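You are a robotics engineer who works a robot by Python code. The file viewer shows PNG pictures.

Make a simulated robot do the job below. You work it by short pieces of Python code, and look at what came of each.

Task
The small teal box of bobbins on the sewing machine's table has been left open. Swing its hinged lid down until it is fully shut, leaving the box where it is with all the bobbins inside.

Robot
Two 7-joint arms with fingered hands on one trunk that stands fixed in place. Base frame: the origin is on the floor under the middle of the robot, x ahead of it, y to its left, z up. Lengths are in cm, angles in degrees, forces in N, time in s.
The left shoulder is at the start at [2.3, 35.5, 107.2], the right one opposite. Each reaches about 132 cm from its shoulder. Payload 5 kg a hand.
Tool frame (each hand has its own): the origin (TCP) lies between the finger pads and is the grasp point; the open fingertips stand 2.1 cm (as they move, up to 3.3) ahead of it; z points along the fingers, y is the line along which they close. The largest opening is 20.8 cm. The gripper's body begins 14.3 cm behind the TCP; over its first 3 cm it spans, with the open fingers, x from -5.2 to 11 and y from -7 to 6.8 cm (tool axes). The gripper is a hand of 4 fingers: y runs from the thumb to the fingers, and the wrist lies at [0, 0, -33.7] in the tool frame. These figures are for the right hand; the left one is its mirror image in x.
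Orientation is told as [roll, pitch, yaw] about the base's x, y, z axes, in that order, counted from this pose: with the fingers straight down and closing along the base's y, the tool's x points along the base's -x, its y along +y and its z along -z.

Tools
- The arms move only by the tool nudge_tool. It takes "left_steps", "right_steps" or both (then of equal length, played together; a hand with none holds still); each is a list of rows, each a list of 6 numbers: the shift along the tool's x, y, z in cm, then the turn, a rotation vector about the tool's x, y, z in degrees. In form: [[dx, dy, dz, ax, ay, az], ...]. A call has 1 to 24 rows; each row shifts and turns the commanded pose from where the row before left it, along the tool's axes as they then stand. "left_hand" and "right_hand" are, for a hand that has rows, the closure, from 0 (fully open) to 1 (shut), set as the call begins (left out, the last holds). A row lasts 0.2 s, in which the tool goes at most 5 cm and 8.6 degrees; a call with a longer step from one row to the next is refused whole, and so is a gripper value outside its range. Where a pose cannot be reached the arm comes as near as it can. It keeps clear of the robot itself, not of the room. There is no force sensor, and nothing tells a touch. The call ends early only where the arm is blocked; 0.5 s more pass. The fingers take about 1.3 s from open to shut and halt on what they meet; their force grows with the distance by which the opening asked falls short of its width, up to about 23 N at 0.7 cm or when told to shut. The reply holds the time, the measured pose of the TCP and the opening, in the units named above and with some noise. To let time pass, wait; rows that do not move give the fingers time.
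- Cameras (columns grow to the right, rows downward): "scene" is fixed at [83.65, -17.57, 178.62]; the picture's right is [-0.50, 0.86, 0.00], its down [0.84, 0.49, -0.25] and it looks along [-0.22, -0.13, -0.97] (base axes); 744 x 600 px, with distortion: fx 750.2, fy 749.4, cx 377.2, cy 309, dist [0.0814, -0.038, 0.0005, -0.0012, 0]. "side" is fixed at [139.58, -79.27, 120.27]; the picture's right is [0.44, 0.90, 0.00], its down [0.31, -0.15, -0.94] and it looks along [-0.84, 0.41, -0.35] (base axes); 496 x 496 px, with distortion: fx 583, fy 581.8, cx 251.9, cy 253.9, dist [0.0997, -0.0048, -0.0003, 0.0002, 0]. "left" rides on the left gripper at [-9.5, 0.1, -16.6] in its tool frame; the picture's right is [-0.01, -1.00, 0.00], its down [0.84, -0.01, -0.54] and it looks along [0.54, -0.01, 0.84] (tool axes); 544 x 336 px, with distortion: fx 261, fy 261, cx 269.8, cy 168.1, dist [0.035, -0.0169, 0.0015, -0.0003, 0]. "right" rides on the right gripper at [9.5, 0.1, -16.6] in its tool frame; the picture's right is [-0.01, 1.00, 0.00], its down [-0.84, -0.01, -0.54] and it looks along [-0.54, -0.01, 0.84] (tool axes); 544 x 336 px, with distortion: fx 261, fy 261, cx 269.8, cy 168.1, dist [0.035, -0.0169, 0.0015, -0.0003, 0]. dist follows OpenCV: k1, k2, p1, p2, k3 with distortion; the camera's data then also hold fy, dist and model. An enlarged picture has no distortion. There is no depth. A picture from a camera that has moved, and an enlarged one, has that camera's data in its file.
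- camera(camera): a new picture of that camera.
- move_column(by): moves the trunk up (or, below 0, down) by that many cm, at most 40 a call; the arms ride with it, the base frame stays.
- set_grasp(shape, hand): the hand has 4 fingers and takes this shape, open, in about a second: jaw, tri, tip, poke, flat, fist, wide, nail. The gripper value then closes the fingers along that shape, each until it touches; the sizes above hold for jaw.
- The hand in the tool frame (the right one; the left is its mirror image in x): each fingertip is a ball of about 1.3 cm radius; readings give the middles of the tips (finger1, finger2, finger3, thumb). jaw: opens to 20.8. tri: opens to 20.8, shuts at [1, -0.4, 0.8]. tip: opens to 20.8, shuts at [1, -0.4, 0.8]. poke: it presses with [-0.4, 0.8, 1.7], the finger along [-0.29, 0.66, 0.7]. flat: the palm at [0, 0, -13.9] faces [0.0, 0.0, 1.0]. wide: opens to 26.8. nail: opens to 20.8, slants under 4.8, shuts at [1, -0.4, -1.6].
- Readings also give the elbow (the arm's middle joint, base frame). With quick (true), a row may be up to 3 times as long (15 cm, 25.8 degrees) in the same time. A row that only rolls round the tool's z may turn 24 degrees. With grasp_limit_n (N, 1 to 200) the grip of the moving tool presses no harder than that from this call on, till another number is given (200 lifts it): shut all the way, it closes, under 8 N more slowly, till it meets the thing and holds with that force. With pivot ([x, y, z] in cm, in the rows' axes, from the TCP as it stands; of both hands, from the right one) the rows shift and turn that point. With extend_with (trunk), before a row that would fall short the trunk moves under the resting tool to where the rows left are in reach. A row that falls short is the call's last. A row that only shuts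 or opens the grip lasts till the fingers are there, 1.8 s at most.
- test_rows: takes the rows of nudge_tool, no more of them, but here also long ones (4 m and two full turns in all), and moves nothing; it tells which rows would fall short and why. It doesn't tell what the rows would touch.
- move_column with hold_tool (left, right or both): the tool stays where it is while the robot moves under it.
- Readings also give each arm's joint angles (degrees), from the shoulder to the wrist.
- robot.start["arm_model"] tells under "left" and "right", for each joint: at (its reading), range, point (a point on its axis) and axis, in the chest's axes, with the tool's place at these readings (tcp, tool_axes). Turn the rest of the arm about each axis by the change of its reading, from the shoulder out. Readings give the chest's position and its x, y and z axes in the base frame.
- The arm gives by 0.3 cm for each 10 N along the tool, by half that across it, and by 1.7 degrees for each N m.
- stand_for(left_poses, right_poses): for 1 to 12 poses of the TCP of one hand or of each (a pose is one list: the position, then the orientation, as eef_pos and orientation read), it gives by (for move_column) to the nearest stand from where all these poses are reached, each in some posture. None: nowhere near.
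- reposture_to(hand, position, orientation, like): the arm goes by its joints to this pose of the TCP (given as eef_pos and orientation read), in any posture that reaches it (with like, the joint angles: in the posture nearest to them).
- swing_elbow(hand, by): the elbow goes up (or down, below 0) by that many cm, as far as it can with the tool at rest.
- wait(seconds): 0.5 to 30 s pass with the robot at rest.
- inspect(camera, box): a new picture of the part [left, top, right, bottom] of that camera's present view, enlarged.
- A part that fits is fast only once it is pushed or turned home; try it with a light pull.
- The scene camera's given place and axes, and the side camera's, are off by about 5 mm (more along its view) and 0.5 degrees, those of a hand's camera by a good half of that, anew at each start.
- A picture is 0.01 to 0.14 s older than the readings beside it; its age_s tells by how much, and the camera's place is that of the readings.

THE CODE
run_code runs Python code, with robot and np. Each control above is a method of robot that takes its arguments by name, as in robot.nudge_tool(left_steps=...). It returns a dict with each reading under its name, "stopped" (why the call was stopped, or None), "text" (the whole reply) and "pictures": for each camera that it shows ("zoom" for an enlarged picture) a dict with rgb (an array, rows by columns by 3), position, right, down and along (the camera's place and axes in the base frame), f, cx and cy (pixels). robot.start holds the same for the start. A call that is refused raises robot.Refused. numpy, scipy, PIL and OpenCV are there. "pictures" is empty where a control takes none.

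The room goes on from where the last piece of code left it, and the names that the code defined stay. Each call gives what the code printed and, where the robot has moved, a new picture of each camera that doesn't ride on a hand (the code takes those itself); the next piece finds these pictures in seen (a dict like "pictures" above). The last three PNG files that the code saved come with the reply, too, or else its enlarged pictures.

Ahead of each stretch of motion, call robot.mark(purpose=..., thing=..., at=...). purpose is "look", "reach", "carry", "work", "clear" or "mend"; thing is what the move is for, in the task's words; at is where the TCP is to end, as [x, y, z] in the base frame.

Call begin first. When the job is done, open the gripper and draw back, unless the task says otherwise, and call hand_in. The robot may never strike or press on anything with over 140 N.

Request:
begin()

```text
The code runs in /workdir/runs/start0.
clock: 0.0
left_eef_pos: [57.13, 1.79, 100.36]
left_orientation: [-0.1, -0.1, -22.4]
left_width: 20.77
left_shape: jaw
left_fingertips: [[-2.86, 11.71, 0.7], [2.97, 11.66, 0.77], [2.88, -11.7, 0.81], [-2.91, -11.8, 0.81]]
left_joint angles: [101.8, 15.5, -71.7, 98.4, -75.6, 109.0, -25.4]
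left_elbow: [50.99, 45.93, 117.98]
right_eef_pos: [60.43, -68.79, 100.12]
right_orientation: [0.0, 0.1, -22.5]
right_width: 20.8
right_shape: jaw
right_fingertips: [[2.9, 11.56, 0.88], [-2.89, 11.61, 0.9], [-2.87, -11.54, 0.9], [2.87, -11.7, 0.84]]
right_joint angles: [-18.4, 120.3, 24.9, 94.5, 118.6, -90.5, -51.3]
right_elbow: [14.38, -78.5, 131.7]
trunk travel left (down, up): [-45.0, 17.1]
chest position: [0.27, -0.01, 107.22]
chest axes: [[0.9999, 0.0, -0.0123], [0.0, 1.0, 0.0], [0.0123, 0.0, 0.9999]]
at 0 s; pictures: scene, side
```

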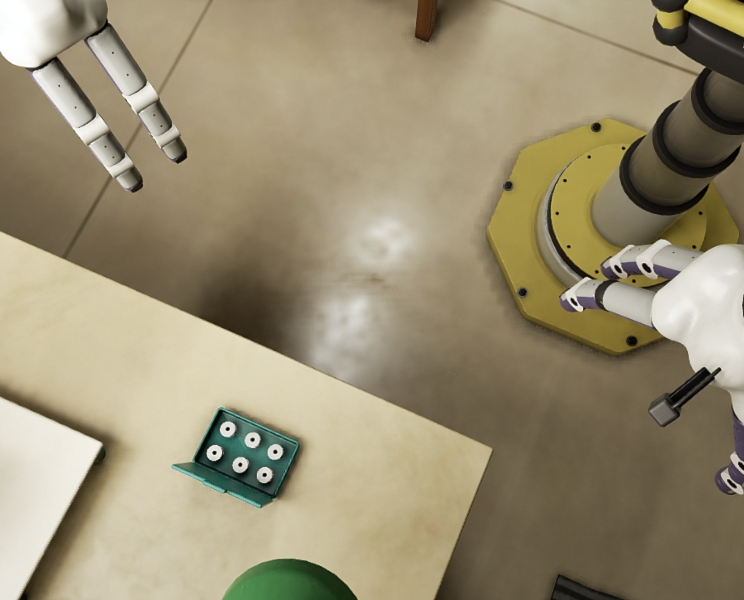

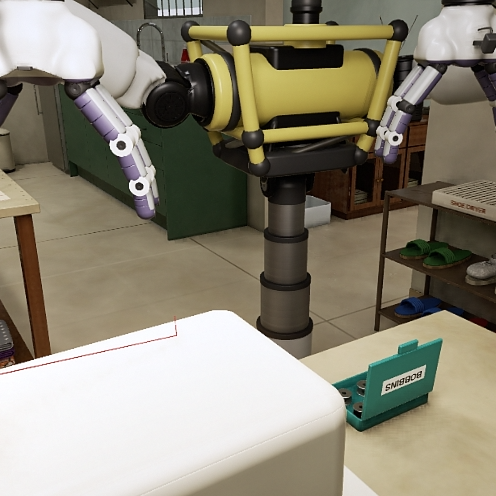

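```python
r1=robot.inspect(camera="scene", box=[160,390,320,520])
r2=robot.inspect(camera="side", box=[325,325,455,445])
from PIL import Image
Image.fromarray(r1['pictures']['zoom']['rgb']).save('z1.png')
Image.fromarray(r2['pictures']['zoom']['rgb']).save('z2.png')
for r in (r1,r2):
    print({k:(v if k!='rgb' else v.shape) for k,v in r['pictures']['zoom'].items()})
print(robot.start.keys())
print(robot.start['arm_model'])
for k,p in robot.start['pictures'].items():
    print(k,{a:(v if a!='rgb' else v.shape) for a,v in p.items()})
```

```text
{'position': array([ 83.65, -17.57, 178.62]), 'right': array([-0.5046,  0.8634,  0.    ]), 'down': array([ 0.8354,  0.4882, -0.2526]), 'along': array([-0.2181, -0.1275, -0.9676]), 'f': 3499.4, 'cx': 1006.5, 'cy': -375.3, 'age_s': 0.099, 'rgb': (603, 744, 3)}
{'position': array([139.58, -79.27, 120.27]), 'right': array([0.4422, 0.8969, 0.    ]), 'down': array([ 0.3128, -0.1542, -0.9372]), 'along': array([-0.8406,  0.4145, -0.3487]), 'f': 2255.0, 'cx': -279.3, 'cy': -254.1, 'age_s': 0.094, 'rgb': (496, 496, 3)}
dict_keys(['stopped', 'text', 'clock', 'left_eef_pos', 'left_orientation', 'left_width', 'left_shape', 'left_fingertips', 'left_joint angles', 'left_elbow', 'right_eef_pos', 'right_orientation', 'right_width', 'right_shape', 'right_fingertips', 'right_joint angles', 'right_elbow', 'trunk travel left (down, up)', 'chest position', 'chest axes', 'pictures', 'arm_model'])
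{'left': {'at': [101.79, 15.51, -71.75, 98.4, -75.59, 108.99, -25.36], 'range': [[-66.0, 170.0], [-23.0, 147.0], [-147.0, 147.0], [2.0, 144.0], [-164.0, 164.0], [-115.0, 115.0], [-172.0, 172.0]], 'point': [[2.0, 26.85, 0.0], [2.0, 35.53, 0.0], [16.42, 39.62, 3.01], [50.76, 45.75, 11.36], [55.0, 32.02, 17.19], [56.44, 1.81, 27.61], [56.51, 1.81, 22.11]], 'axis': [[0.0, -1.0, 0.0], [-0.2042, 0.0, 0.9789], [-0.9433, -0.2674, -0.1968], [0.2759, -0.3017, -0.9126], [-0.0449, 0.9444, -0.3258], [0.9986, 0.0517, 0.0122], [-0.0123, -0.0001, 0.9999]], 'slides': [False, False, False, False, False, False, False], 'tcp': [56.85, 1.82, -6.1], 'tool_axes': [[-0.9245, 0.3811, -0.0113], [0.381, 0.9246, 0.0047], [0.0123, 0.0001, -0.9999]]}, 'right': {'at': [-18.42, 120.25, 24.9, 94.55, 118.56, -90.49, -51.34], 'range': [[-66.0, 170.0], [-23.0, 147.0], [-147.0, 147.0], [2.0, 144.0], [-164.0, 164.0], [-115.0, 115.0], [-172.0, 172.0]], 'point': [[2.0, -26.86, 0.0], [2.0, -35.54, 0.0], [4.44, -48.74, 7.31], [13.74, -78.77, 24.57], [29.07, -77.69, 26.67], [59.77, -68.74, 27.32], [59.84, -68.74, 21.82]], 'axis': [[0.0, -1.0, 0.0], [-0.9488, 0.0, 0.316], [0.1592, -0.8638, 0.478], [-0.1518, 0.4569, 0.8764], [0.9598, 0.2799, 0.0203], [0.2799, -0.96, 0.0035], [0.0124, -0.0001, -0.9999]], 'slides': [False, False, False, False, False, False, False], 'tcp': [60.19, -68.74, -6.4], 'tool_axes': [[-0.9244, 0.3812, -0.0114], [0.3811, 0.9245, 0.0047], [0.0124, -0.0001, -0.9999]]}}
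scene {'position': array([ 83.65, -17.57, 178.62]), 'right': array([-0.5046,  0.8634,  0.    ]), 'down': array([ 0.8354,  0.4882, -0.2526]), 'along': array([-0.2181, -0.1275, -0.9676]), 'f': 750.2, 'cx': 377.2, 'cy': 309.0, 'fy': 749.4, 'dist': array([ 0.0814, -0.038 ,  0.0005, -0.0012,  0.    ]), 'model': 'radial', 'age_s': 0.099, 'rgb': (600, 744, 3)}
right {'position': array([ 51.64, -64.99, 116.79]), 'right': array([0.3938, 0.9192, 0.0018]), 'down': array([ 0.7746, -0.333 ,  0.5377]), 'along': array([ 0.4948, -0.2103, -0.8431]), 'f': 261.0, 'cx': 269.8, 'cy': 168.1, 'fy': 261.0, 'dist': array([ 0.035 , -0.0169,  0.0015, -0.0003,  0.    ]), 'model': 'radial', 'age_s': 0.081, 'rgb': (336, 544, 3)}
left {'position': array([ 65.8 ,  -1.71, 116.88]), 'right': array([-3.675e-01, -9.300e-01,  6.000e-04]), 'down': array([-0.7832,  0.3098,  0.5392]), 'along': array([-0.5016,  0.1977, -0.8422]), 'f': 261.0, 'cx': 269.8, 'cy': 168.1, 'fy': 261.0, 'dist': array([ 0.035 , -0.0169,  0.0015, -0.0003,  0.    ]), 'model': 'radial', 'age_s': 0.084, 'rgb': (336, 544, 3)}
side {'position': array([139.58, -79.27, 120.27]), 'right': array([0.4422, 0.8969, 0.    ]), 'down': array([ 0.3128, -0.1542, -0.9372]), 'along': array([-0.8406,  0.4145, -0.3487]), 'f': 583.0, 'cx': 251.9, 'cy': 253.9, 'fy': 581.8, 'dist': array([ 0.0997, -0.0048, -0.0003,  0.0002,  0.    ]), 'model': 'radial', 'age_s': 0.094, 'rgb': (496, 496, 3)}
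at 0 s; pictures: z1.png, z2.png
```

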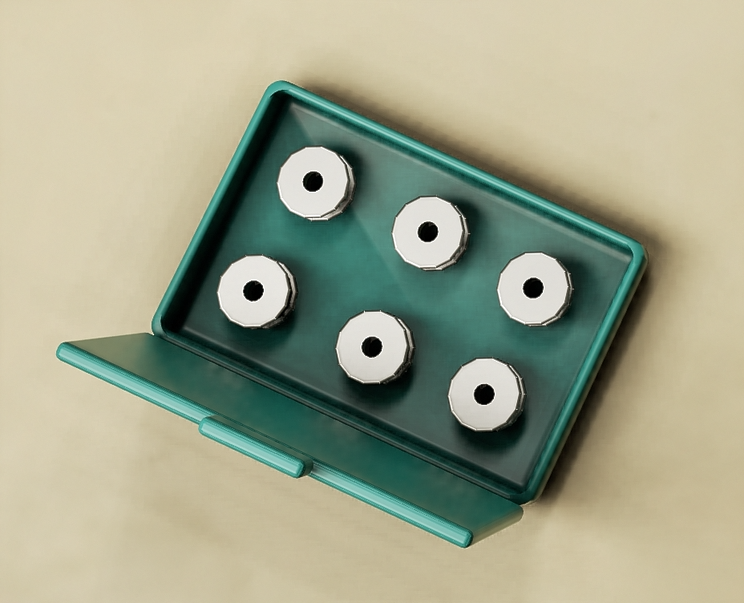

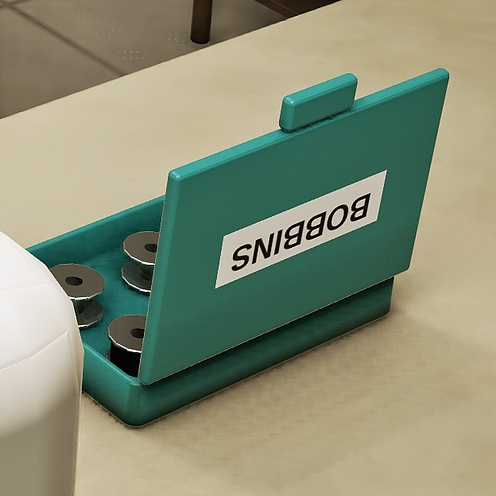

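```python
import cv2
Z1=r1['pictures']['zoom'];Z2=r2['pictures']['zoom']
def ray(p,u,v):
    if 'dist' in p:
        K=np.array([[p['f'],0,p['cx']],[0,p.get('fy',p['f']),p['cy']],[0,0,1]])
        x,y=cv2.undistortPoints(np.array([[[u,v]]],float),K,np.array(p['dist']))[0,0]
    else:
        x,y=(u-p['cx'])/p['f'],(v-p['cy'])/p['f']
    d=p['right']*x+p['down']*y+p['along']
    return np.array(p['position'],float),d/np.linalg.norm(d)
def tri(*obs):
    A=np.zeros((3,3));b=np.zeros(3);rs=[ray(*o) for o in obs]
    for o,d in rs:
        M=np.eye(3)-np.outer(d,d);A+=M;b+=M@o
    X=np.linalg.solve(A,b)
    return X,[np.linalg.norm(np.cross(X-o,d)) for o,d in rs]
def onz(p,u,v,z):
    o,d=ray(p,u,v);return o+d*(z-o[2])/d[2]
def proj(p,X):
    X=np.atleast_2d(X)-p['position']
    c=np.stack([X@p['right'],X@p['down'],X@p['along']],1)
    K=np.array([[p['f'],0,p['cx']],[0,p.get('fy',p['f']),p['cy']],[0,0,1]])
    return cv2.projectPoints(c,np.zeros(3),np.zeros(3),K,np.array(p.get('dist',np.zeros(5))))[0][:,0]
np.set_printoptions(precision=2,suppress=True)
for n,a,b in [('topA',(62,350),(174,174)),('topB',(467,539),(444,72)),('botA',(153,335),(143,383)),('botB',(522,508),(408,271)),('tabA',(204,425),(288,98)),('tabB',(301,469),(351,76)),('bobA',(254,290),(137,331)),('bobA2',(313,181),(74,281)),('bobM2',(428,231),(152,248))]:
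    print(n,*tri((Z1,*a),(Z2,*b)))
a=robot.camera(camera='left');b=robot.camera(camera='right')
Image.fromarray(a['pictures']['left']['rgb']).save('l.png');Image.fromarray(b['pictures']['right']['rgb']).save('r.png')
```

```text
topA [ 92.33 -41.18  84.58] [np.float64(0.39778184287325313), np.float64(0.39778184287326007)]
topB [ 91.05 -29.39  84.55] [np.float64(0.4205297259022324), np.float64(0.4205297259022451)]
botA [ 91.45 -41.15  76.53] [np.float64(0.49169341772644126), np.float64(0.4916934177264527)]
botB [ 90.3  -29.4   76.56] [np.float64(0.618370341065785), np.float64(0.6183703410657555)]
tabA [ 91.94 -36.65  85.84] [np.float64(0.37823640859567625), np.float64(0.37823640859570795)]
tabB [ 91.62 -33.88  85.77] [np.float64(0.38842473969896524), np.float64(0.3884247396989691)]
bobA [ 88.9  -39.44  76.33] [np.float64(0.4338370774935915), np.float64(0.43383707749358086)]
bobA2 [ 85.47 -39.63  76.29] [np.float64(0.49391824354884395), np.float64(0.49391824354882025)]
bobM2 [ 84.99 -36.    76.27] [np.float64(0.479157476858572), np.float64(0.479157476858598)]
at 0 s; pictures: l.png, r.png
```

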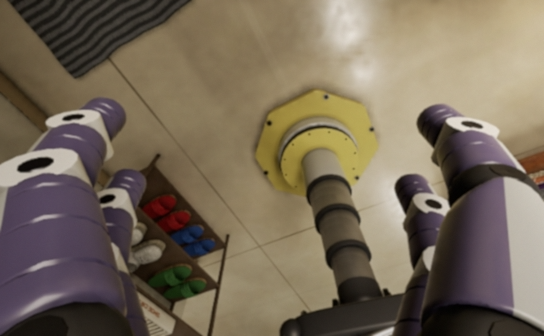

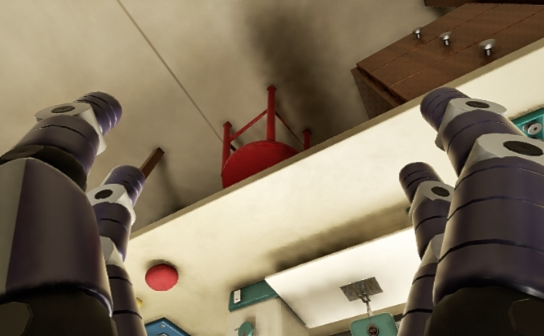

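```python
r3=robot.inspect(camera="scene", box=[0,330,400,600])
r4=robot.inspect(camera="side", box=[246,246,496,496])
r5=robot.inspect(camera="right", box=[272,40,544,336])
for i,r in enumerate((r3,r4,r5)): Image.fromarray(r['pictures']['zoom']['rgb']).save(f'z{i}.png')
S=robot.start['pictures']['scene'];SD=robot.start['pictures']['side']
for z in (74,85,95,105,115,125,135):
    X=onz(S,290,560,z);X2=onz(S,270,630,z);print(z,X,proj(SD,X),X2,proj(SD,X2))
print(tri((S,492,449),(SD,445,310)))
for z in (74,76,78,80): print(onz(S,104,444,z),onz(S,22,597,z),onz(S,0,397,z))
```

```text
74 [ 95.28 -24.03  74.  ] [[486.11 417.59]] [103.63 -21.75  74.  ] [[559.08 453.48]]
85 [ 94.06 -23.35  85.  ] [[493.66 335.75]] [101.53 -21.31  85.  ] [[560.8  360.93]]
95 [ 92.94 -22.73  95.  ] [[501.78 256.99]] [ 99.62 -20.91  95.  ] [[563.67 273.45]]
105 [ 91.83 -22.11 105.  ] [[511.42 172.8 ]] [ 97.71 -20.51 105.  ] [[568.06 181.44]]
115 [ 90.72 -21.5  115.  ] [[522.93  81.52]] [ 95.8  -20.11 115.  ] [[574.25  83.21]]
125 [ 89.61 -20.88 125.  ] [[536.76 -19.06]] [ 93.89 -19.71 125.  ] [[582.54 -23.39]]
135 [ 88.5  -20.26 135.  ] [[ 553.43 -131.79]] [ 91.98 -19.31 135.  ] [[ 593.28 -141.06]]
(array([69.78, -7.45, 74.66]), [np.float64(0.5924429873919885), np.float64(0.5924429873919969)])
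[ 95.19 -53.83  74.  ] [115.92 -51.34  74.  ] [ 96.95 -69.72  74.  ]
[ 94.97 -53.14  76.  ] [115.3 -50.7  76. ] [ 96.69 -68.73  76.  ]
[ 94.75 -52.44  78.  ] [114.68 -50.05  78.  ] [ 96.44 -67.73  78.  ]
[ 94.53 -51.75  80.  ] [114.07 -49.41  80.  ] [ 96.18 -66.73  80.  ]
at 0 s; pictures: z0.png, z1.png, z2.png
```

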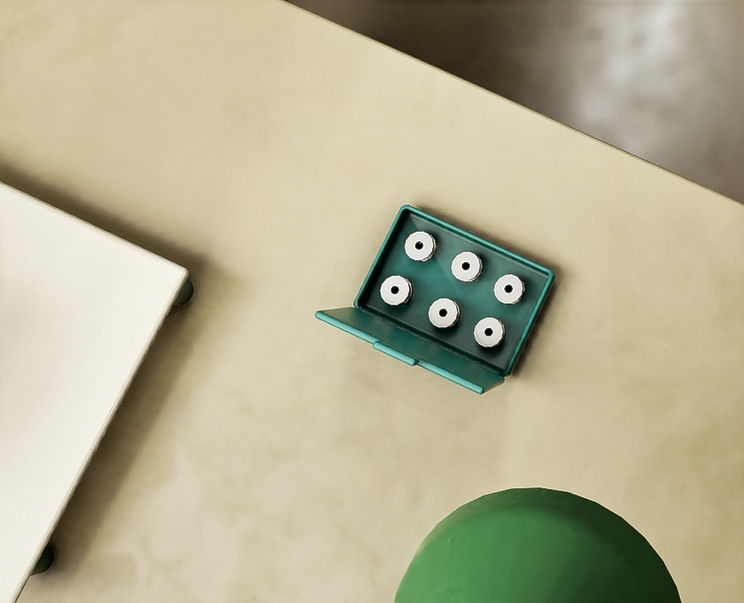

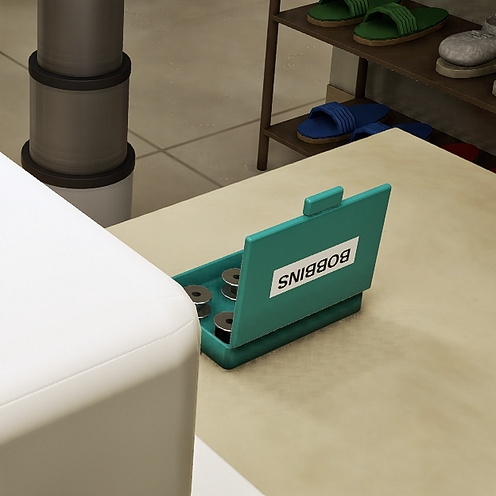

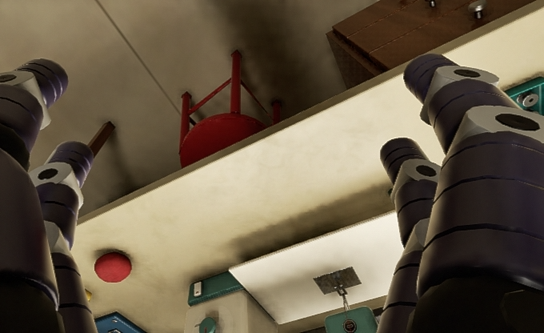

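```python
robot.mark(purpose="reach", thing="lid of the teal bobbin box", at=[94,-35,83])
r=robot.set_grasp(shape="poke",hand="right")
print(r['text'])
b=robot.camera(camera='right');Image.fromarray(b['pictures']['right']['rgb']).save('r.png')
```

```text
clock: 1.6
left_eef_pos: [57.13, 1.79, 100.36]
left_orientation: [-0.1, -0.1, -22.4]
left_width: 20.77
left_shape: jaw
left_fingertips: [[-2.86, 11.71, 0.7], [2.97, 11.66, 0.77], [2.88, -11.7, 0.81], [-2.91, -11.8, 0.81]]
left_joint angles: [101.8, 15.5, -71.7, 98.4, -75.6, 109.0, -25.4]
left_elbow: [50.99, 45.93, 117.98]
right_eef_pos: [60.42, -68.79, 100.14]
right_orientation: [0.0, 0.0, -22.5]
right_width: 0.0
right_shape: poke
right_fingertips: [[2.87, 1.52, -5.02], [-2.86, 1.43, -4.86], [-2.91, -1.59, -4.9], [0.21, 0.45, 0.77]]
right_joint angles: [-18.4, 120.2, 24.9, 94.6, 118.5, -90.5, -51.3]
right_elbow: [14.38, -78.5, 131.7]
trunk travel left (down, up): [-45.0, 17.1]
chest position: [0.27, -0.01, 107.22]
chest axes: [[0.9999, 0.0, -0.0123], [0.0, 1.0, 0.0], [0.0123, 0.0, 0.9999]]
at 2 s; pictures: scene, side, r.png
```

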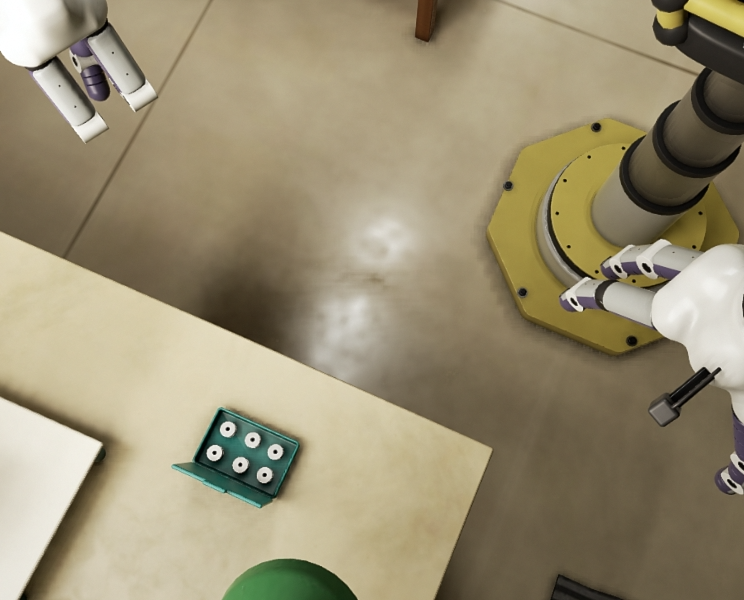

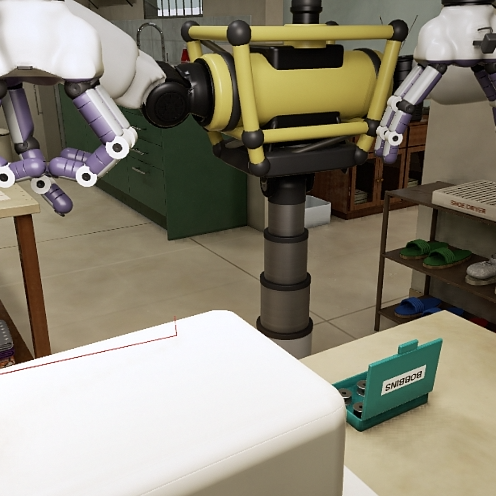

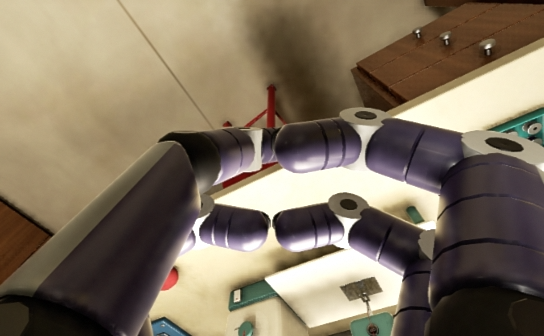

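```python
r3=robot.inspect(camera="side", box=[0,50,180,230])
Image.fromarray(r3['pictures']['zoom']['rgb']).save('z0.png')
r4=robot.inspect(camera="right", box=[400,80,544,230])
Image.fromarray(r4['pictures']['zoom']['rgb']).save('z1.png')
r5=robot.inspect(camera="scene", box=[0,0,200,160])
Image.fromarray(r5['pictures']['zoom']['rgb']).save('z2.png')
from scipy.spatial.transform import Rotation as Rot
R0=np.diag([-1.,1,-1])
def Rm(o): return Rot.from_euler('xyz',o,degrees=True).as_matrix()@R0
def ori(R): return Rot.from_matrix(R@R0.T).as_euler('xyz',degrees=True)
Rr=Rm(r['right_orientation']);print(Rr)
tips=np.array(r['right_eef_pos'])+np.array(r['right_fingertips'])@Rr.T
print(tips);print(proj(r3['pictures']['zoom'],tips));print(proj(r5['pictures']['zoom'],tips))
for n,uv in [('frontA',(279,85)),('frontB',(643,248)),('backA',(155,328)),('backB',(531,498))]: print(n,onz(Z1,*uv,76.5))
```

```text
[[-0.92  0.38  0.  ]
 [ 0.38  0.92  0.  ]
 [ 0.    0.   -1.  ]]
[[ 58.35 -66.29 105.16]
 [ 63.61 -68.56 105.  ]
 [ 62.5  -71.37 105.04]
 [ 60.4  -68.29  99.37]]
[[192.   288.73]
 [162.26 316.41]
 [ 93.87 316.66]
 [170.08 418.94]]
[[395.96 250.03]
 [226.61 357.87]
 [170.16 283.55]
 [368.39 376.86]]
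frontA [ 83.31 -42.34  76.5 ]
frontB [ 81.95 -30.7   76.5 ]
backA [ 90.93 -41.58  76.5 ]
backB [ 89.49 -29.76  76.5 ]
at 2 s; pictures: z0.png, z1.png, z2.png
```

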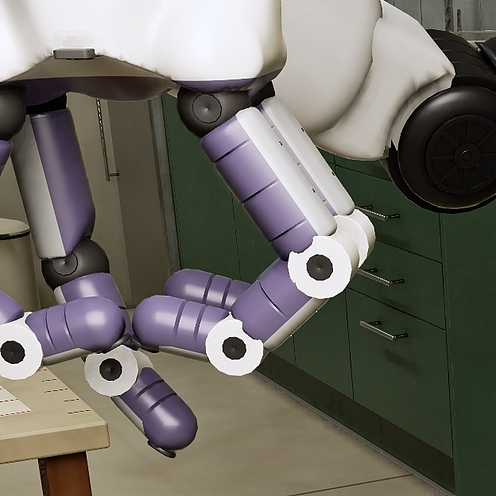

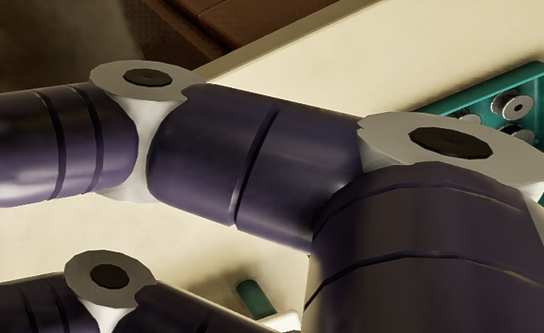

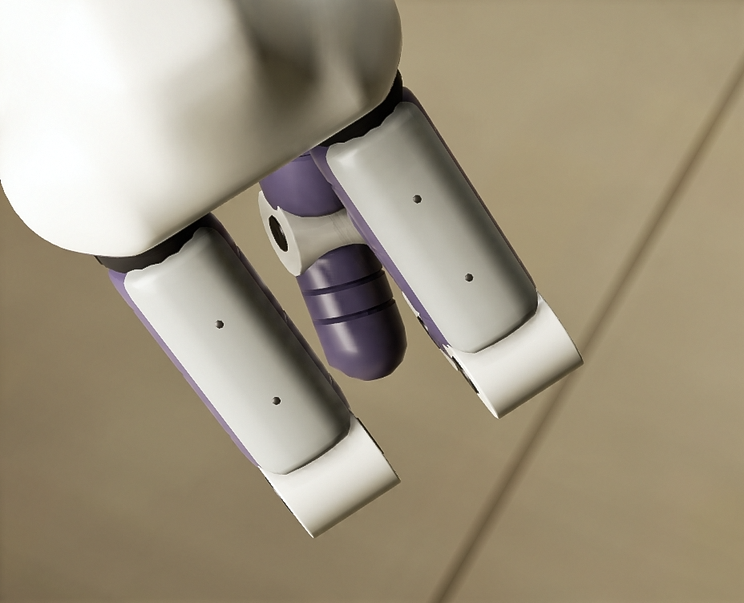

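```python
from scipy.spatial.transform import Slerp
TIP=np.array([0.21,0.45,0.77])
def rows_from(p0,Ra,poses):
    rows=[];p=np.array(p0,float);R=Ra
    for q,Q in poses:
        rows.append(list(R.T@(q-p))+list(Rot.from_matrix(R.T@Q).as_rotvec(degrees=True)));p=q;R=Q
    return [[float(x) for x in w] for w in rows]
def ease(n,a=0.25):
    t=(np.arange(n)+.5)/n;v=np.minimum(1,np.minimum(t,1-t)/a);return np.cumsum(v)/v.sum()
Rg=Rot.from_euler('x',8,degrees=True).as_matrix()@Rot.from_euler('y',-22,degrees=True).as_matrix()@Rm([0,0,80])
print(Rg,ori(Rg),'finger',Rg@np.array([-.29,.66,.7]))
for n,v in dict(cam=[9.5,0,-16.6],wrist=[0,0,-33.7],palm1=[-5.6,-7.4,-15],palm2=[-5.6,7.4,-15],kn1=[-2.9,5.5,-3.6],kn2=[2.9,5.5,-3.6],kn3=[-2.9,-5.5,-3.6],mk=[-2.9,-9.3,-7.3],mk2=[-2.9,9.3,-7.3]).items(): print(n,np.array([94,-35.5,83.5])+Rg@(np.array(v)-TIP))
p0=np.array(r['right_eef_pos']);Ra=Rm(r['right_orientation'])
hov=np.array([92.5,-36,91.5])-Rg@TIP
sl=Slerp([0,1],Rot.from_matrix([Ra,Rg]))
s=ease(20,0.2)
poses=[(p0+(hov-p0)*t+np.array([0,0,2.0*np.sin(np.pi*t)]),sl(min(t,1)).as_matrix()) for t in s]
rows=rows_from(p0,Ra,poses)
print(np.max([np.linalg.norm(w[:3]) for w in rows]),np.max([np.linalg.norm(w[3:]) for w in rows]))
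ext=[(np.array(x)-Rg@TIP,Rg) for x in ([94.5,-35,83.5],[89,-35.6,83.8],[84,-36,77.5])]
t=robot.test_rows(right_steps=rows_from(p0,Ra,poses+ext));print(t['text'])
```

```text
[[-0.16 -0.91  0.37]
 [-0.97  0.22  0.13]
 [-0.2  -0.34 -0.92]] [-20.38 -11.62  80.54] finger [-0.29  0.52 -0.81]
cam [ 86.41 -46.82  97.73]
wrist [ 81.53 -39.85 115.34]
palm1 [ 96.2  -33.67 101.83]
palm2 [ 82.68 -30.37  96.78]
kn1 [ 88.25 -31.93  86.42]
kn2 [ 87.32 -37.54  85.25]
kn3 [ 98.3  -34.39  90.17]
mk [100.38 -35.71  94.86]
mk2 [ 83.4  -31.56  88.52]
2.9912905821183413 6.430244184847299
every row is in reach
right fingertips at the last pose, as now bent (base frame): [[80.4, -39.0, 81.9], [81.4, -33.4, 82.9], [84.1, -34.1, 83.9], [83.9, -35.9, 77.4]]
at 2 s; pictures: scene, side
```

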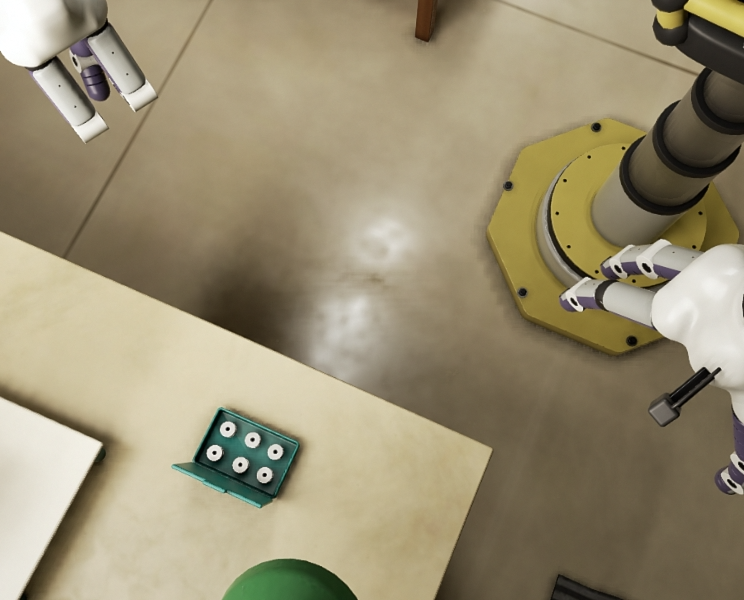

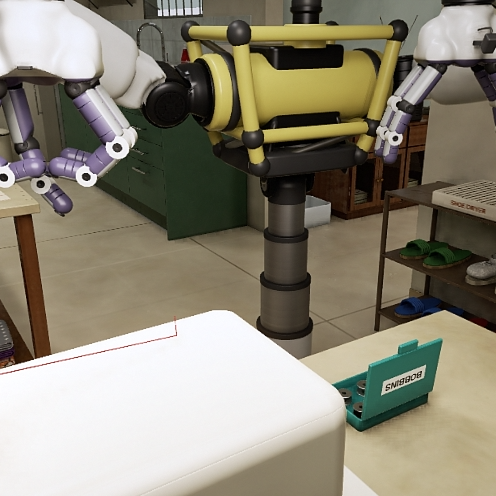

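```python
s=ease(17,0.2)
poses=[(p0+(hov-p0)*t+np.array([0,0,2.0*np.sin(np.pi*t)]),sl(min(t,1)).as_matrix()) for t in s]
rows=rows_from(p0,Ra,poses)
robot.mark(purpose="reach", thing="lid of the teal bobbin box", at=[float(x) for x in hov])
r=robot.nudge_tool(right_steps=rows);print(r['text'])
cmd=poses[-1]
b=robot.camera(camera='right');H=b['pictures']['right'];Image.fromarray(H['rgb']).resize((1088,672),Image.LANCZOS).save('r.png')
r3=robot.inspect(camera="side", box=[315,250,485,440]);Z3=r3['pictures']['zoom']
Image.fromarray(Z3['rgb']).save('z0.png')
r5=robot.inspect(camera="scene", box=[100,380,340,570]);Z5=r5['pictures']['zoom']
Image.fromarray(Z5['rgb']).save('z2.png')
def tips_of(r): return np.array(r['right_eef_pos'])+np.array(r['right_fingertips'])@Rm(r['right_orientation']).T
tips=tips_of(r);print(tips,proj(Z3,tips),proj(Z5,tips),2*proj(H,tips),sep='\n')
```

```text
clock: 5.6
left_eef_pos: [57.12, 1.8, 100.36]
left_orientation: [-0.1, -0.1, -22.4]
left_width: 20.77
left_shape: jaw
left_fingertips: [[-2.86, 11.71, 0.7], [2.97, 11.66, 0.77], [2.88, -11.7, 0.81], [-2.91, -11.8, 0.81]]
left_joint angles: [101.8, 15.5, -71.7, 98.4, -75.6, 109.0, -25.4]
left_elbow: [50.99, 45.93, 117.98]
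right_eef_pos: [92.73, -35.77, 92.46]
right_orientation: [-20.3, -11.8, 80.3]
right_width: 0.0
right_shape: poke
right_fingertips: [[2.85, 1.82, -5.27], [-2.86, 1.82, -5.22], [-2.9, -1.73, -5.32], [0.03, -0.02, 0.81]]
right_joint angles: [-55.6, 144.0, 53.2, 80.5, 112.8, -58.3, -132.8]
right_elbow: [39.38, -63.07, 129.29]
right joints allow a turn about the tool's z of: [300.0, -40.0]
trunk travel left (down, up): [-45.0, 17.1]
chest position: [0.27, -0.01, 107.22]
chest axes: [[0.9999, 0.0, -0.0122], [0.0, 1.0, 0.0001], [0.0122, -0.0001, 0.9999]]
[[ 88.63 -38.79  96.1 ]
 [ 89.59 -33.28  97.22]
 [ 92.8  -34.06  98.52]
 [ 93.05 -35.7   91.72]]
[[174.29  20.91]
 [288.64 -14.81]
 [327.89 -18.45]
 [286.6  135.57]]
[[257.   208.44]
 [368.57 314.21]
 [287.17 386.6 ]
 [289.9  370.09]]
[[610.77 314.49]
 [599.41 470.99]
 [486.13 475.16]
 [539.83 298.43]]
at 6 s; pictures: scene, side, r.png, z0.png, z2.png
```

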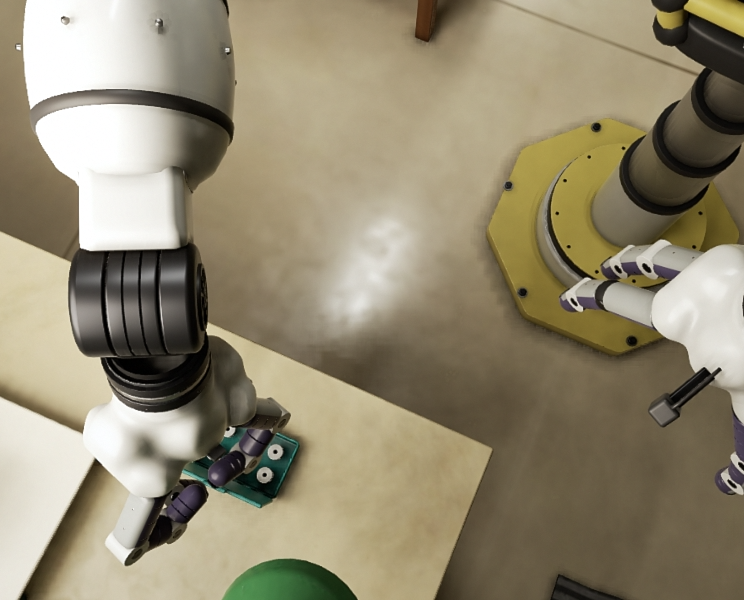

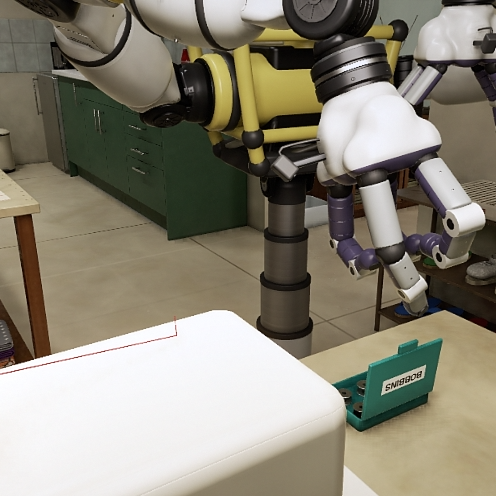

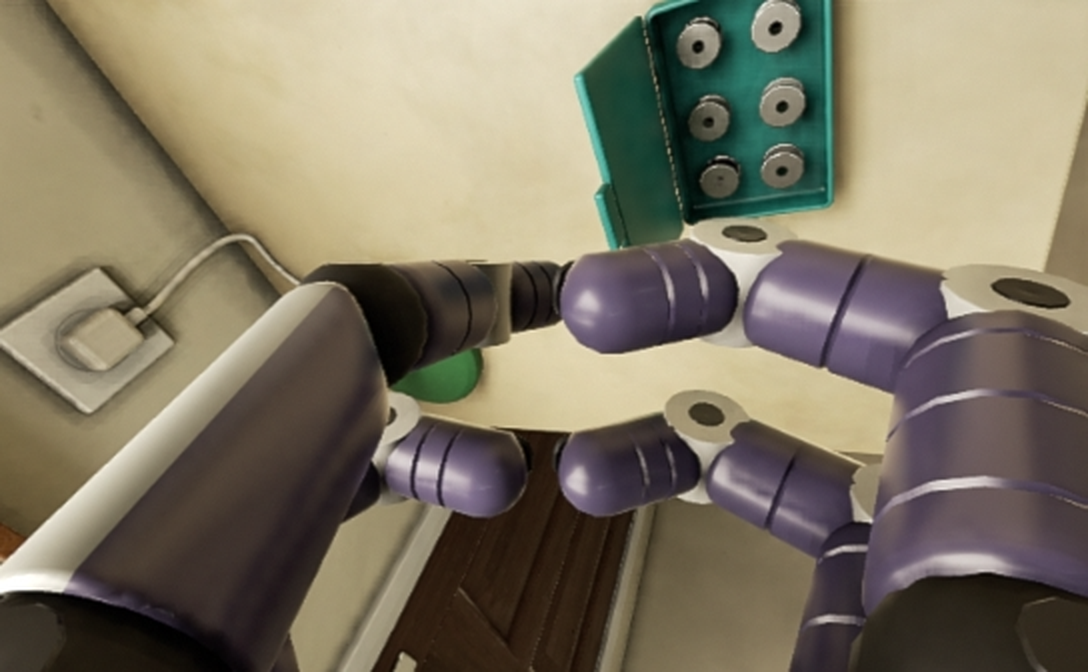

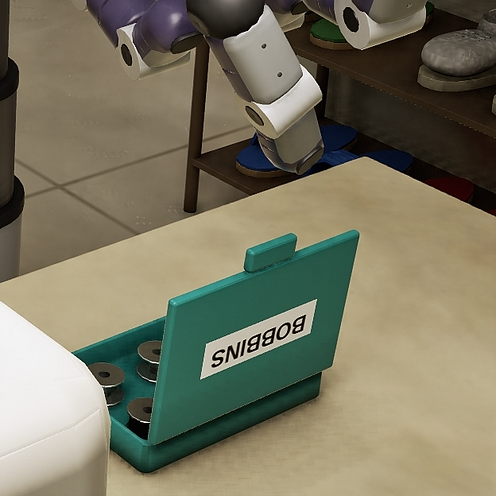

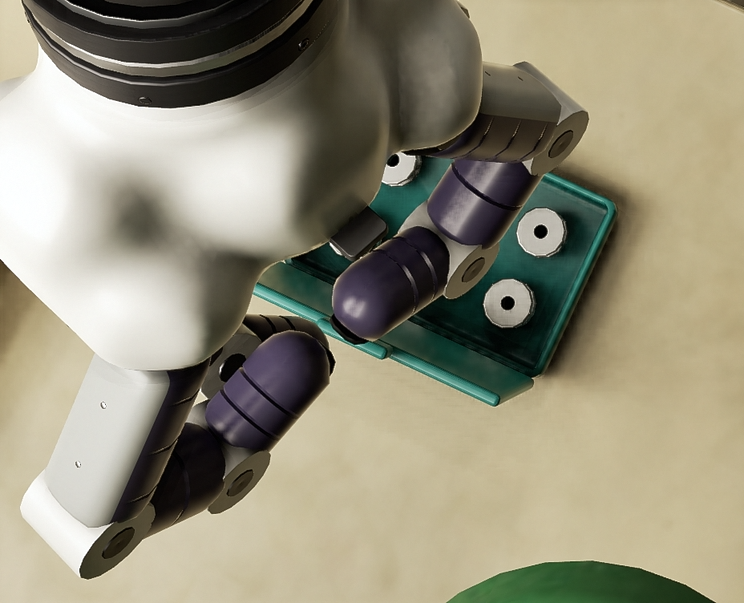

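```python
r6=robot.inspect(camera="right", box=[250,0,470,136]);Z6=r6['pictures']['zoom']
Image.fromarray(Z6['rgb']).resize((1088,672),Image.LANCZOS).save('z3.png')
for n,a,b,c in [('topA',(62,350),(174,174),(579,78)),('botA',(153,335),(143,383),(641,18)),('tabA',(204,425),(288,98),(599,196)),('bobA',(254,290),(137,331),(698,46)),('bobA2',(313,181),(74,281),(776,26)),('bobM2',(428,231),(152,248),(782,104))]:
    c=(np.array(c)+.5)/2-.5
    print(n,'all',*tri((Z1,*a),(Z2,*b),(H,*c)),'side+hand',*tri((Z2,*b),(H,*c)),'scene+hand',*tri((Z1,*a),(H,*c)))
print('green',onz(H,241,183,75),onz(H,225,200,75),onz(H,200,193,75))
```

```text
topA all [ 92.41 -41.24  84.64] [np.float64(0.4223663357604978), np.float64(0.38786162051209283), np.float64(0.11371549504694883)] side+hand [ 92.63 -41.11  84.55] [np.float64(0.1646493237272135), np.float64(0.16464932372721805)] scene+hand [ 92.15 -41.4   85.23] [np.float64(0.16037959702812138), np.float64(0.16037959702810714)]
botA all [ 91.58 -41.23  76.62] [np.float64(0.5384080900970203), np.float64(0.47259301792263403), np.float64(0.18026118533212582)] side+hand [ 91.86 -41.12  76.57] [np.float64(0.21436844578659398), np.float64(0.2143684457865749)] scene+hand [ 91.3  -41.4   77.44] [np.float64(0.2611230422471532), np.float64(0.2611230422471673)]
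tabA all [ 92.02 -36.72  85.87] [np.float64(0.4042601657772358), np.float64(0.3697241959130591), np.float64(0.1261339207225577)] side+hand [ 92.24 -36.58  85.78] [np.float64(0.15794786467258454), np.float64(0.1579478646725806)] scene+hand [ 91.82 -36.92  86.21] [np.float64(0.1873365327069394), np.float64(0.1873365327069565)]
bobA all [ 89.01 -39.51  76.39] [np.float64(0.4738993823618208), np.float64(0.4153266971356071), np.float64(0.15524460478190039)] side+hand [ 89.25 -39.39  76.34] [np.float64(0.19011380330360209), np.float64(0.19011380330360403)] scene+hand [ 88.82 -39.68  76.95] [np.float64(0.24857435725097207), np.float64(0.24857435725098104)]
bobA2 all [ 85.56 -39.72  76.3 ] [np.float64(0.5055956264309368), np.float64(0.5006226291906902), np.float64(0.15500309636706947)] side+hand [ 85.79 -39.58  76.24] [np.float64(0.2621241143105996), np.float64(0.26212411431060995)] scene+hand [ 85.4  -39.93  76.71] [np.float64(0.2583499159762993), np.float64(0.2583499159762815)]
bobM2 all [ 85.1  -36.1   76.27] [np.float64(0.5020931186443551), np.float64(0.48147590047449995), np.float64(0.18249043219702096)] side+hand [ 85.34 -35.97  76.23] [np.float64(0.25388051204668716), np.float64(0.25388051204666817)] scene+hand [ 84.94 -36.32  76.51] [np.float64(0.2790697400495305), np.float64(0.2790697400495297)]
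green [111.57 -13.14  75.  ] [117.95  -6.97  75.  ] [124.25  -8.44  75.  ]
at 6 s; pictures: z3.png
```

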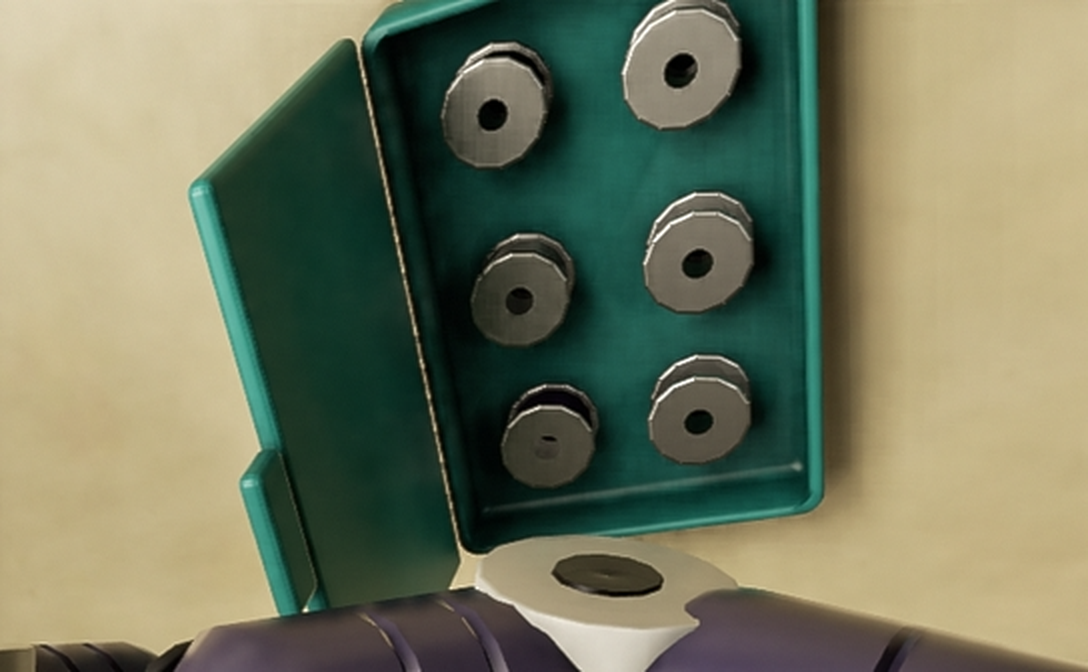

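```python
TIP=np.array([0.03,-0.02,0.81])
HG=np.array([90.8,-35.3,76.7]);F=np.array([-0.994,-0.108,0]);UP=np.array([0,0,1.])
def ball(th,rho=6.8,d=1.6):
    t=np.radians(th);return HG+rho*(np.cos(t)*F+np.sin(t)*UP)+d*(-np.sin(t)*F+np.cos(t)*UP)
def go(tipsl):
    global cmd,r
    poses=[(np.array(x,float)-Rg@TIP,Rg) for x in tipsl]
    r=robot.nudge_tool(right_steps=rows_from(cmd[0],cmd[1],poses));cmd=poses[-1]
    print(r['stopped'],r['right_eef_pos'],r['right_orientation'],r['right_fingertips'],'tip',tips_of(r)[3],'aim',tipsl[-1])
def look():
    global H,Z3
    b=robot.camera(camera='right');H=b['pictures']['right'];Image.fromarray(H['rgb']).resize((1088,672),Image.LANCZOS).save('r.png')
    Z3=robot.inspect(camera="side", box=[310,320,450,450])['pictures']['zoom'];Image.fromarray(Z3['rgb']).save('z0.png')
print(cmd[0],r['right_eef_pos'])
path=[[93.5,-35.5,91.0],[94.2,-35.2,89.3],[94.6,-35.0,87.2],[94.7,-34.9,85.2],[94.5,-34.9,83.8],ball(103)]+[ball(t) for t in (98,93,87,80,73,66,59,53,50)]
print(np.array(path))
robot.mark(purpose="work", thing="lid of the teal bobbin box", at=[float(x) for x in path[-1]-Rg@TIP])
go(path);look()
```

```text
[ 92.66 -36.    92.4 ] [92.73, -35.77, 92.46]
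[[ 93.5  -35.5   91.  ]
 [ 94.2  -35.2   89.3 ]
 [ 94.6  -35.    87.2 ]
 [ 94.7  -34.9   85.2 ]
 [ 94.5  -34.9   83.8 ]
 [ 93.87 -34.97  82.97]
 [ 93.32 -35.03  83.21]
 [ 92.74 -35.09  83.41]
 [ 92.03 -35.17  83.57]
 [ 91.19 -35.26  83.67]
 [ 90.34 -35.35  83.67]
 [ 89.5  -35.44  83.56]
 [ 88.68 -35.53  83.35]
 [ 88.   -35.6   83.09]
 [ 87.67 -35.64  82.94]]
None [87.34, -35.5, 83.8] [-20.5, -11.8, 80.4] [[2.85, 1.82, -5.27], [-2.86, 1.82, -5.22], [-2.9, -1.73, -5.32], [-0.02, -0.01, 0.94]] tip [ 87.71 -35.36  82.95] aim [ 87.67 -35.64  82.94]
at 9 s; pictures: scene, side, r.png, z0.png
```

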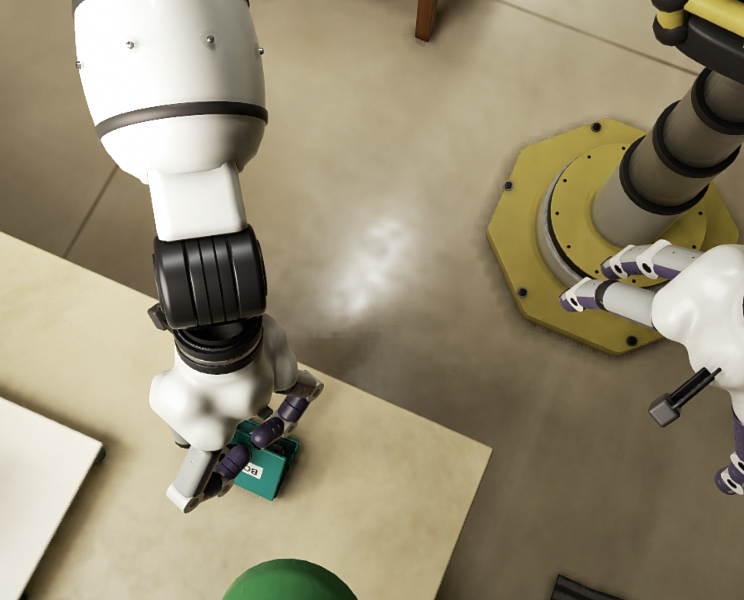

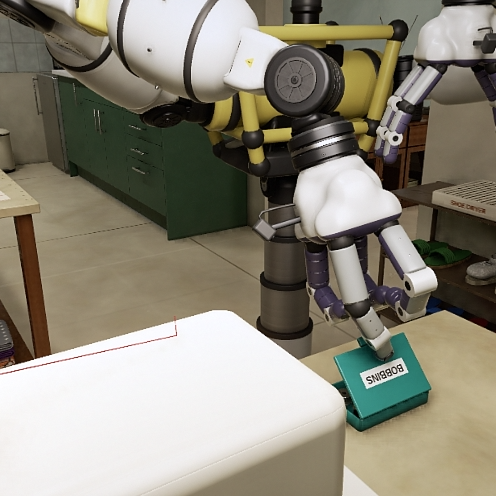

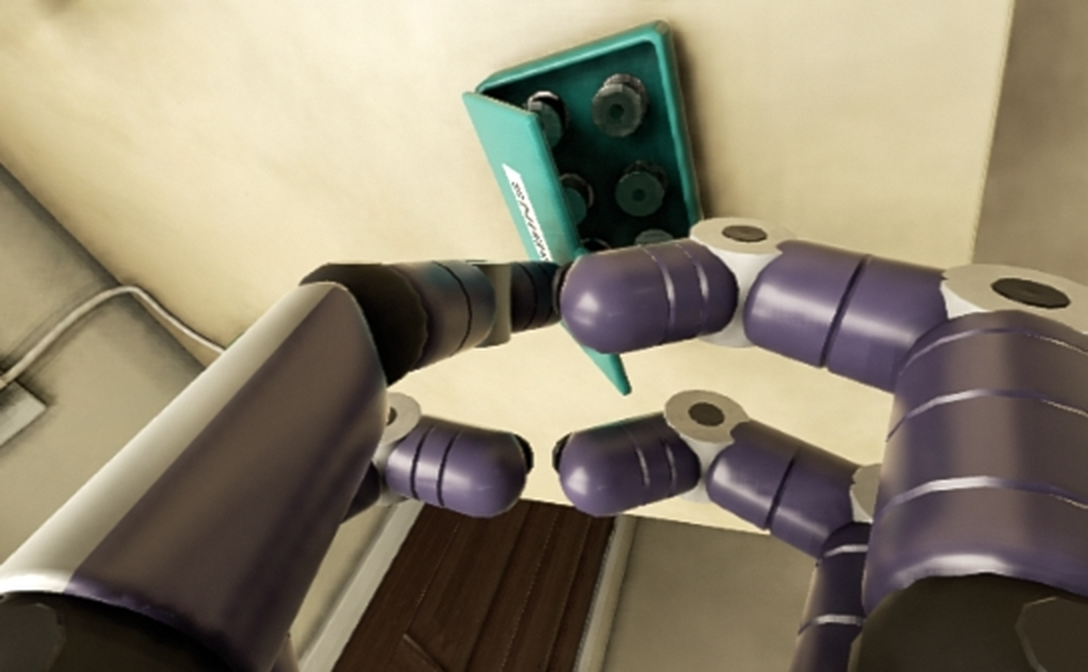

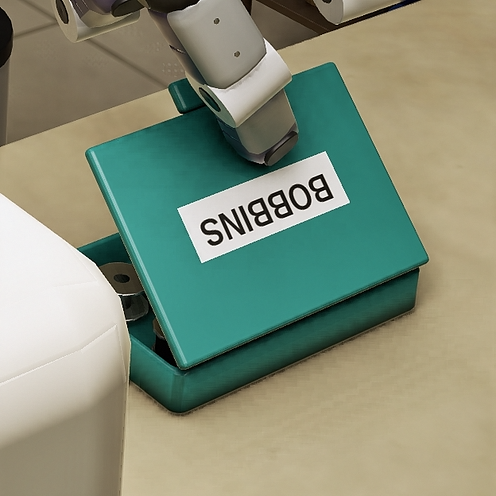

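```python
h=lambda u,v:((u+.5)/2-.5,(v+.5)/2-.5)
A,e=tri((Z3,88,153),(H,*h(531,116)));print(A,e)
B,e=tri((Z3,333,66),(H,*h(627,391)));print(B,e)
C,e=tri((Z3,184,365),(H,*h(467,96)));print(C,e)
v=A-C;print(np.linalg.norm(v),np.degrees(np.arctan2(v[2],v@F)))
n=np.cross(B-A,A-C);n/=np.linalg.norm(n);print(n,(tips_of(r)[3]-A)@n)
# box bottom corner before/after
print(onz(Z2,135,426,74.6),onz(Z3,178,413,74.6),onz(Z2,389,312,74.6),onz(Z3,415,307,74.6))
print(onz(H,*h(661,24),76.7),onz(H,*h(482,88),76.7))
```

```text
[ 86.51 -41.79  82.43] [np.float64(0.18516766562602216), np.float64(0.1851676656260069)]
[ 85.24 -29.77  82.35] [np.float64(0.15861581187270837), np.float64(0.1586158118726859)]
[ 91.84 -41.1   76.85] [np.float64(0.15314765097829783), np.float64(0.1531476509783001)]
7.745127820328985 46.10707559438736
[0.72 0.08 0.69] 1.7298893176816579
[ 91.48 -40.73  74.6 ] [ 91.47 -40.74  74.6 ] [ 90.23 -29.09  74.6 ] [ 90.24 -29.05  74.6 ]
[ 83.63 -42.49  76.7 ] [ 91.04 -41.42  76.7 ]
at 9 s; pictures: none, as the robot has not moved
```

```python
path=[ball(t) for t in (46,39,32,25,18,12,7,3,0.5,0)]
robot.mark(purpose="work", thing="lid of the teal bobbin box", at=[float(x) for x in path[-1]-Rg@TIP])
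go(path);look()
Z7=robot.inspect(camera="right", box=[170,30,390,166])['pictures']['zoom']
Image.fromarray(Z7['rgb']).resize((1088,672),Image.LANCZOS).save('z3.png')
```

```text
None [83.81, -35.92, 79.73] [-20.7, -11.9, 80.5] [[2.85, 1.82, -5.27], [-2.86, 1.82, -5.22], [-2.9, -1.73, -5.32], [-0.04, -0.14, 0.75]] tip [ 84.23 -35.81  79.1 ] aim [ 84.04 -36.03  78.3 ]
at 11 s; pictures: scene, side, r.png, z0.png, z3.png
```

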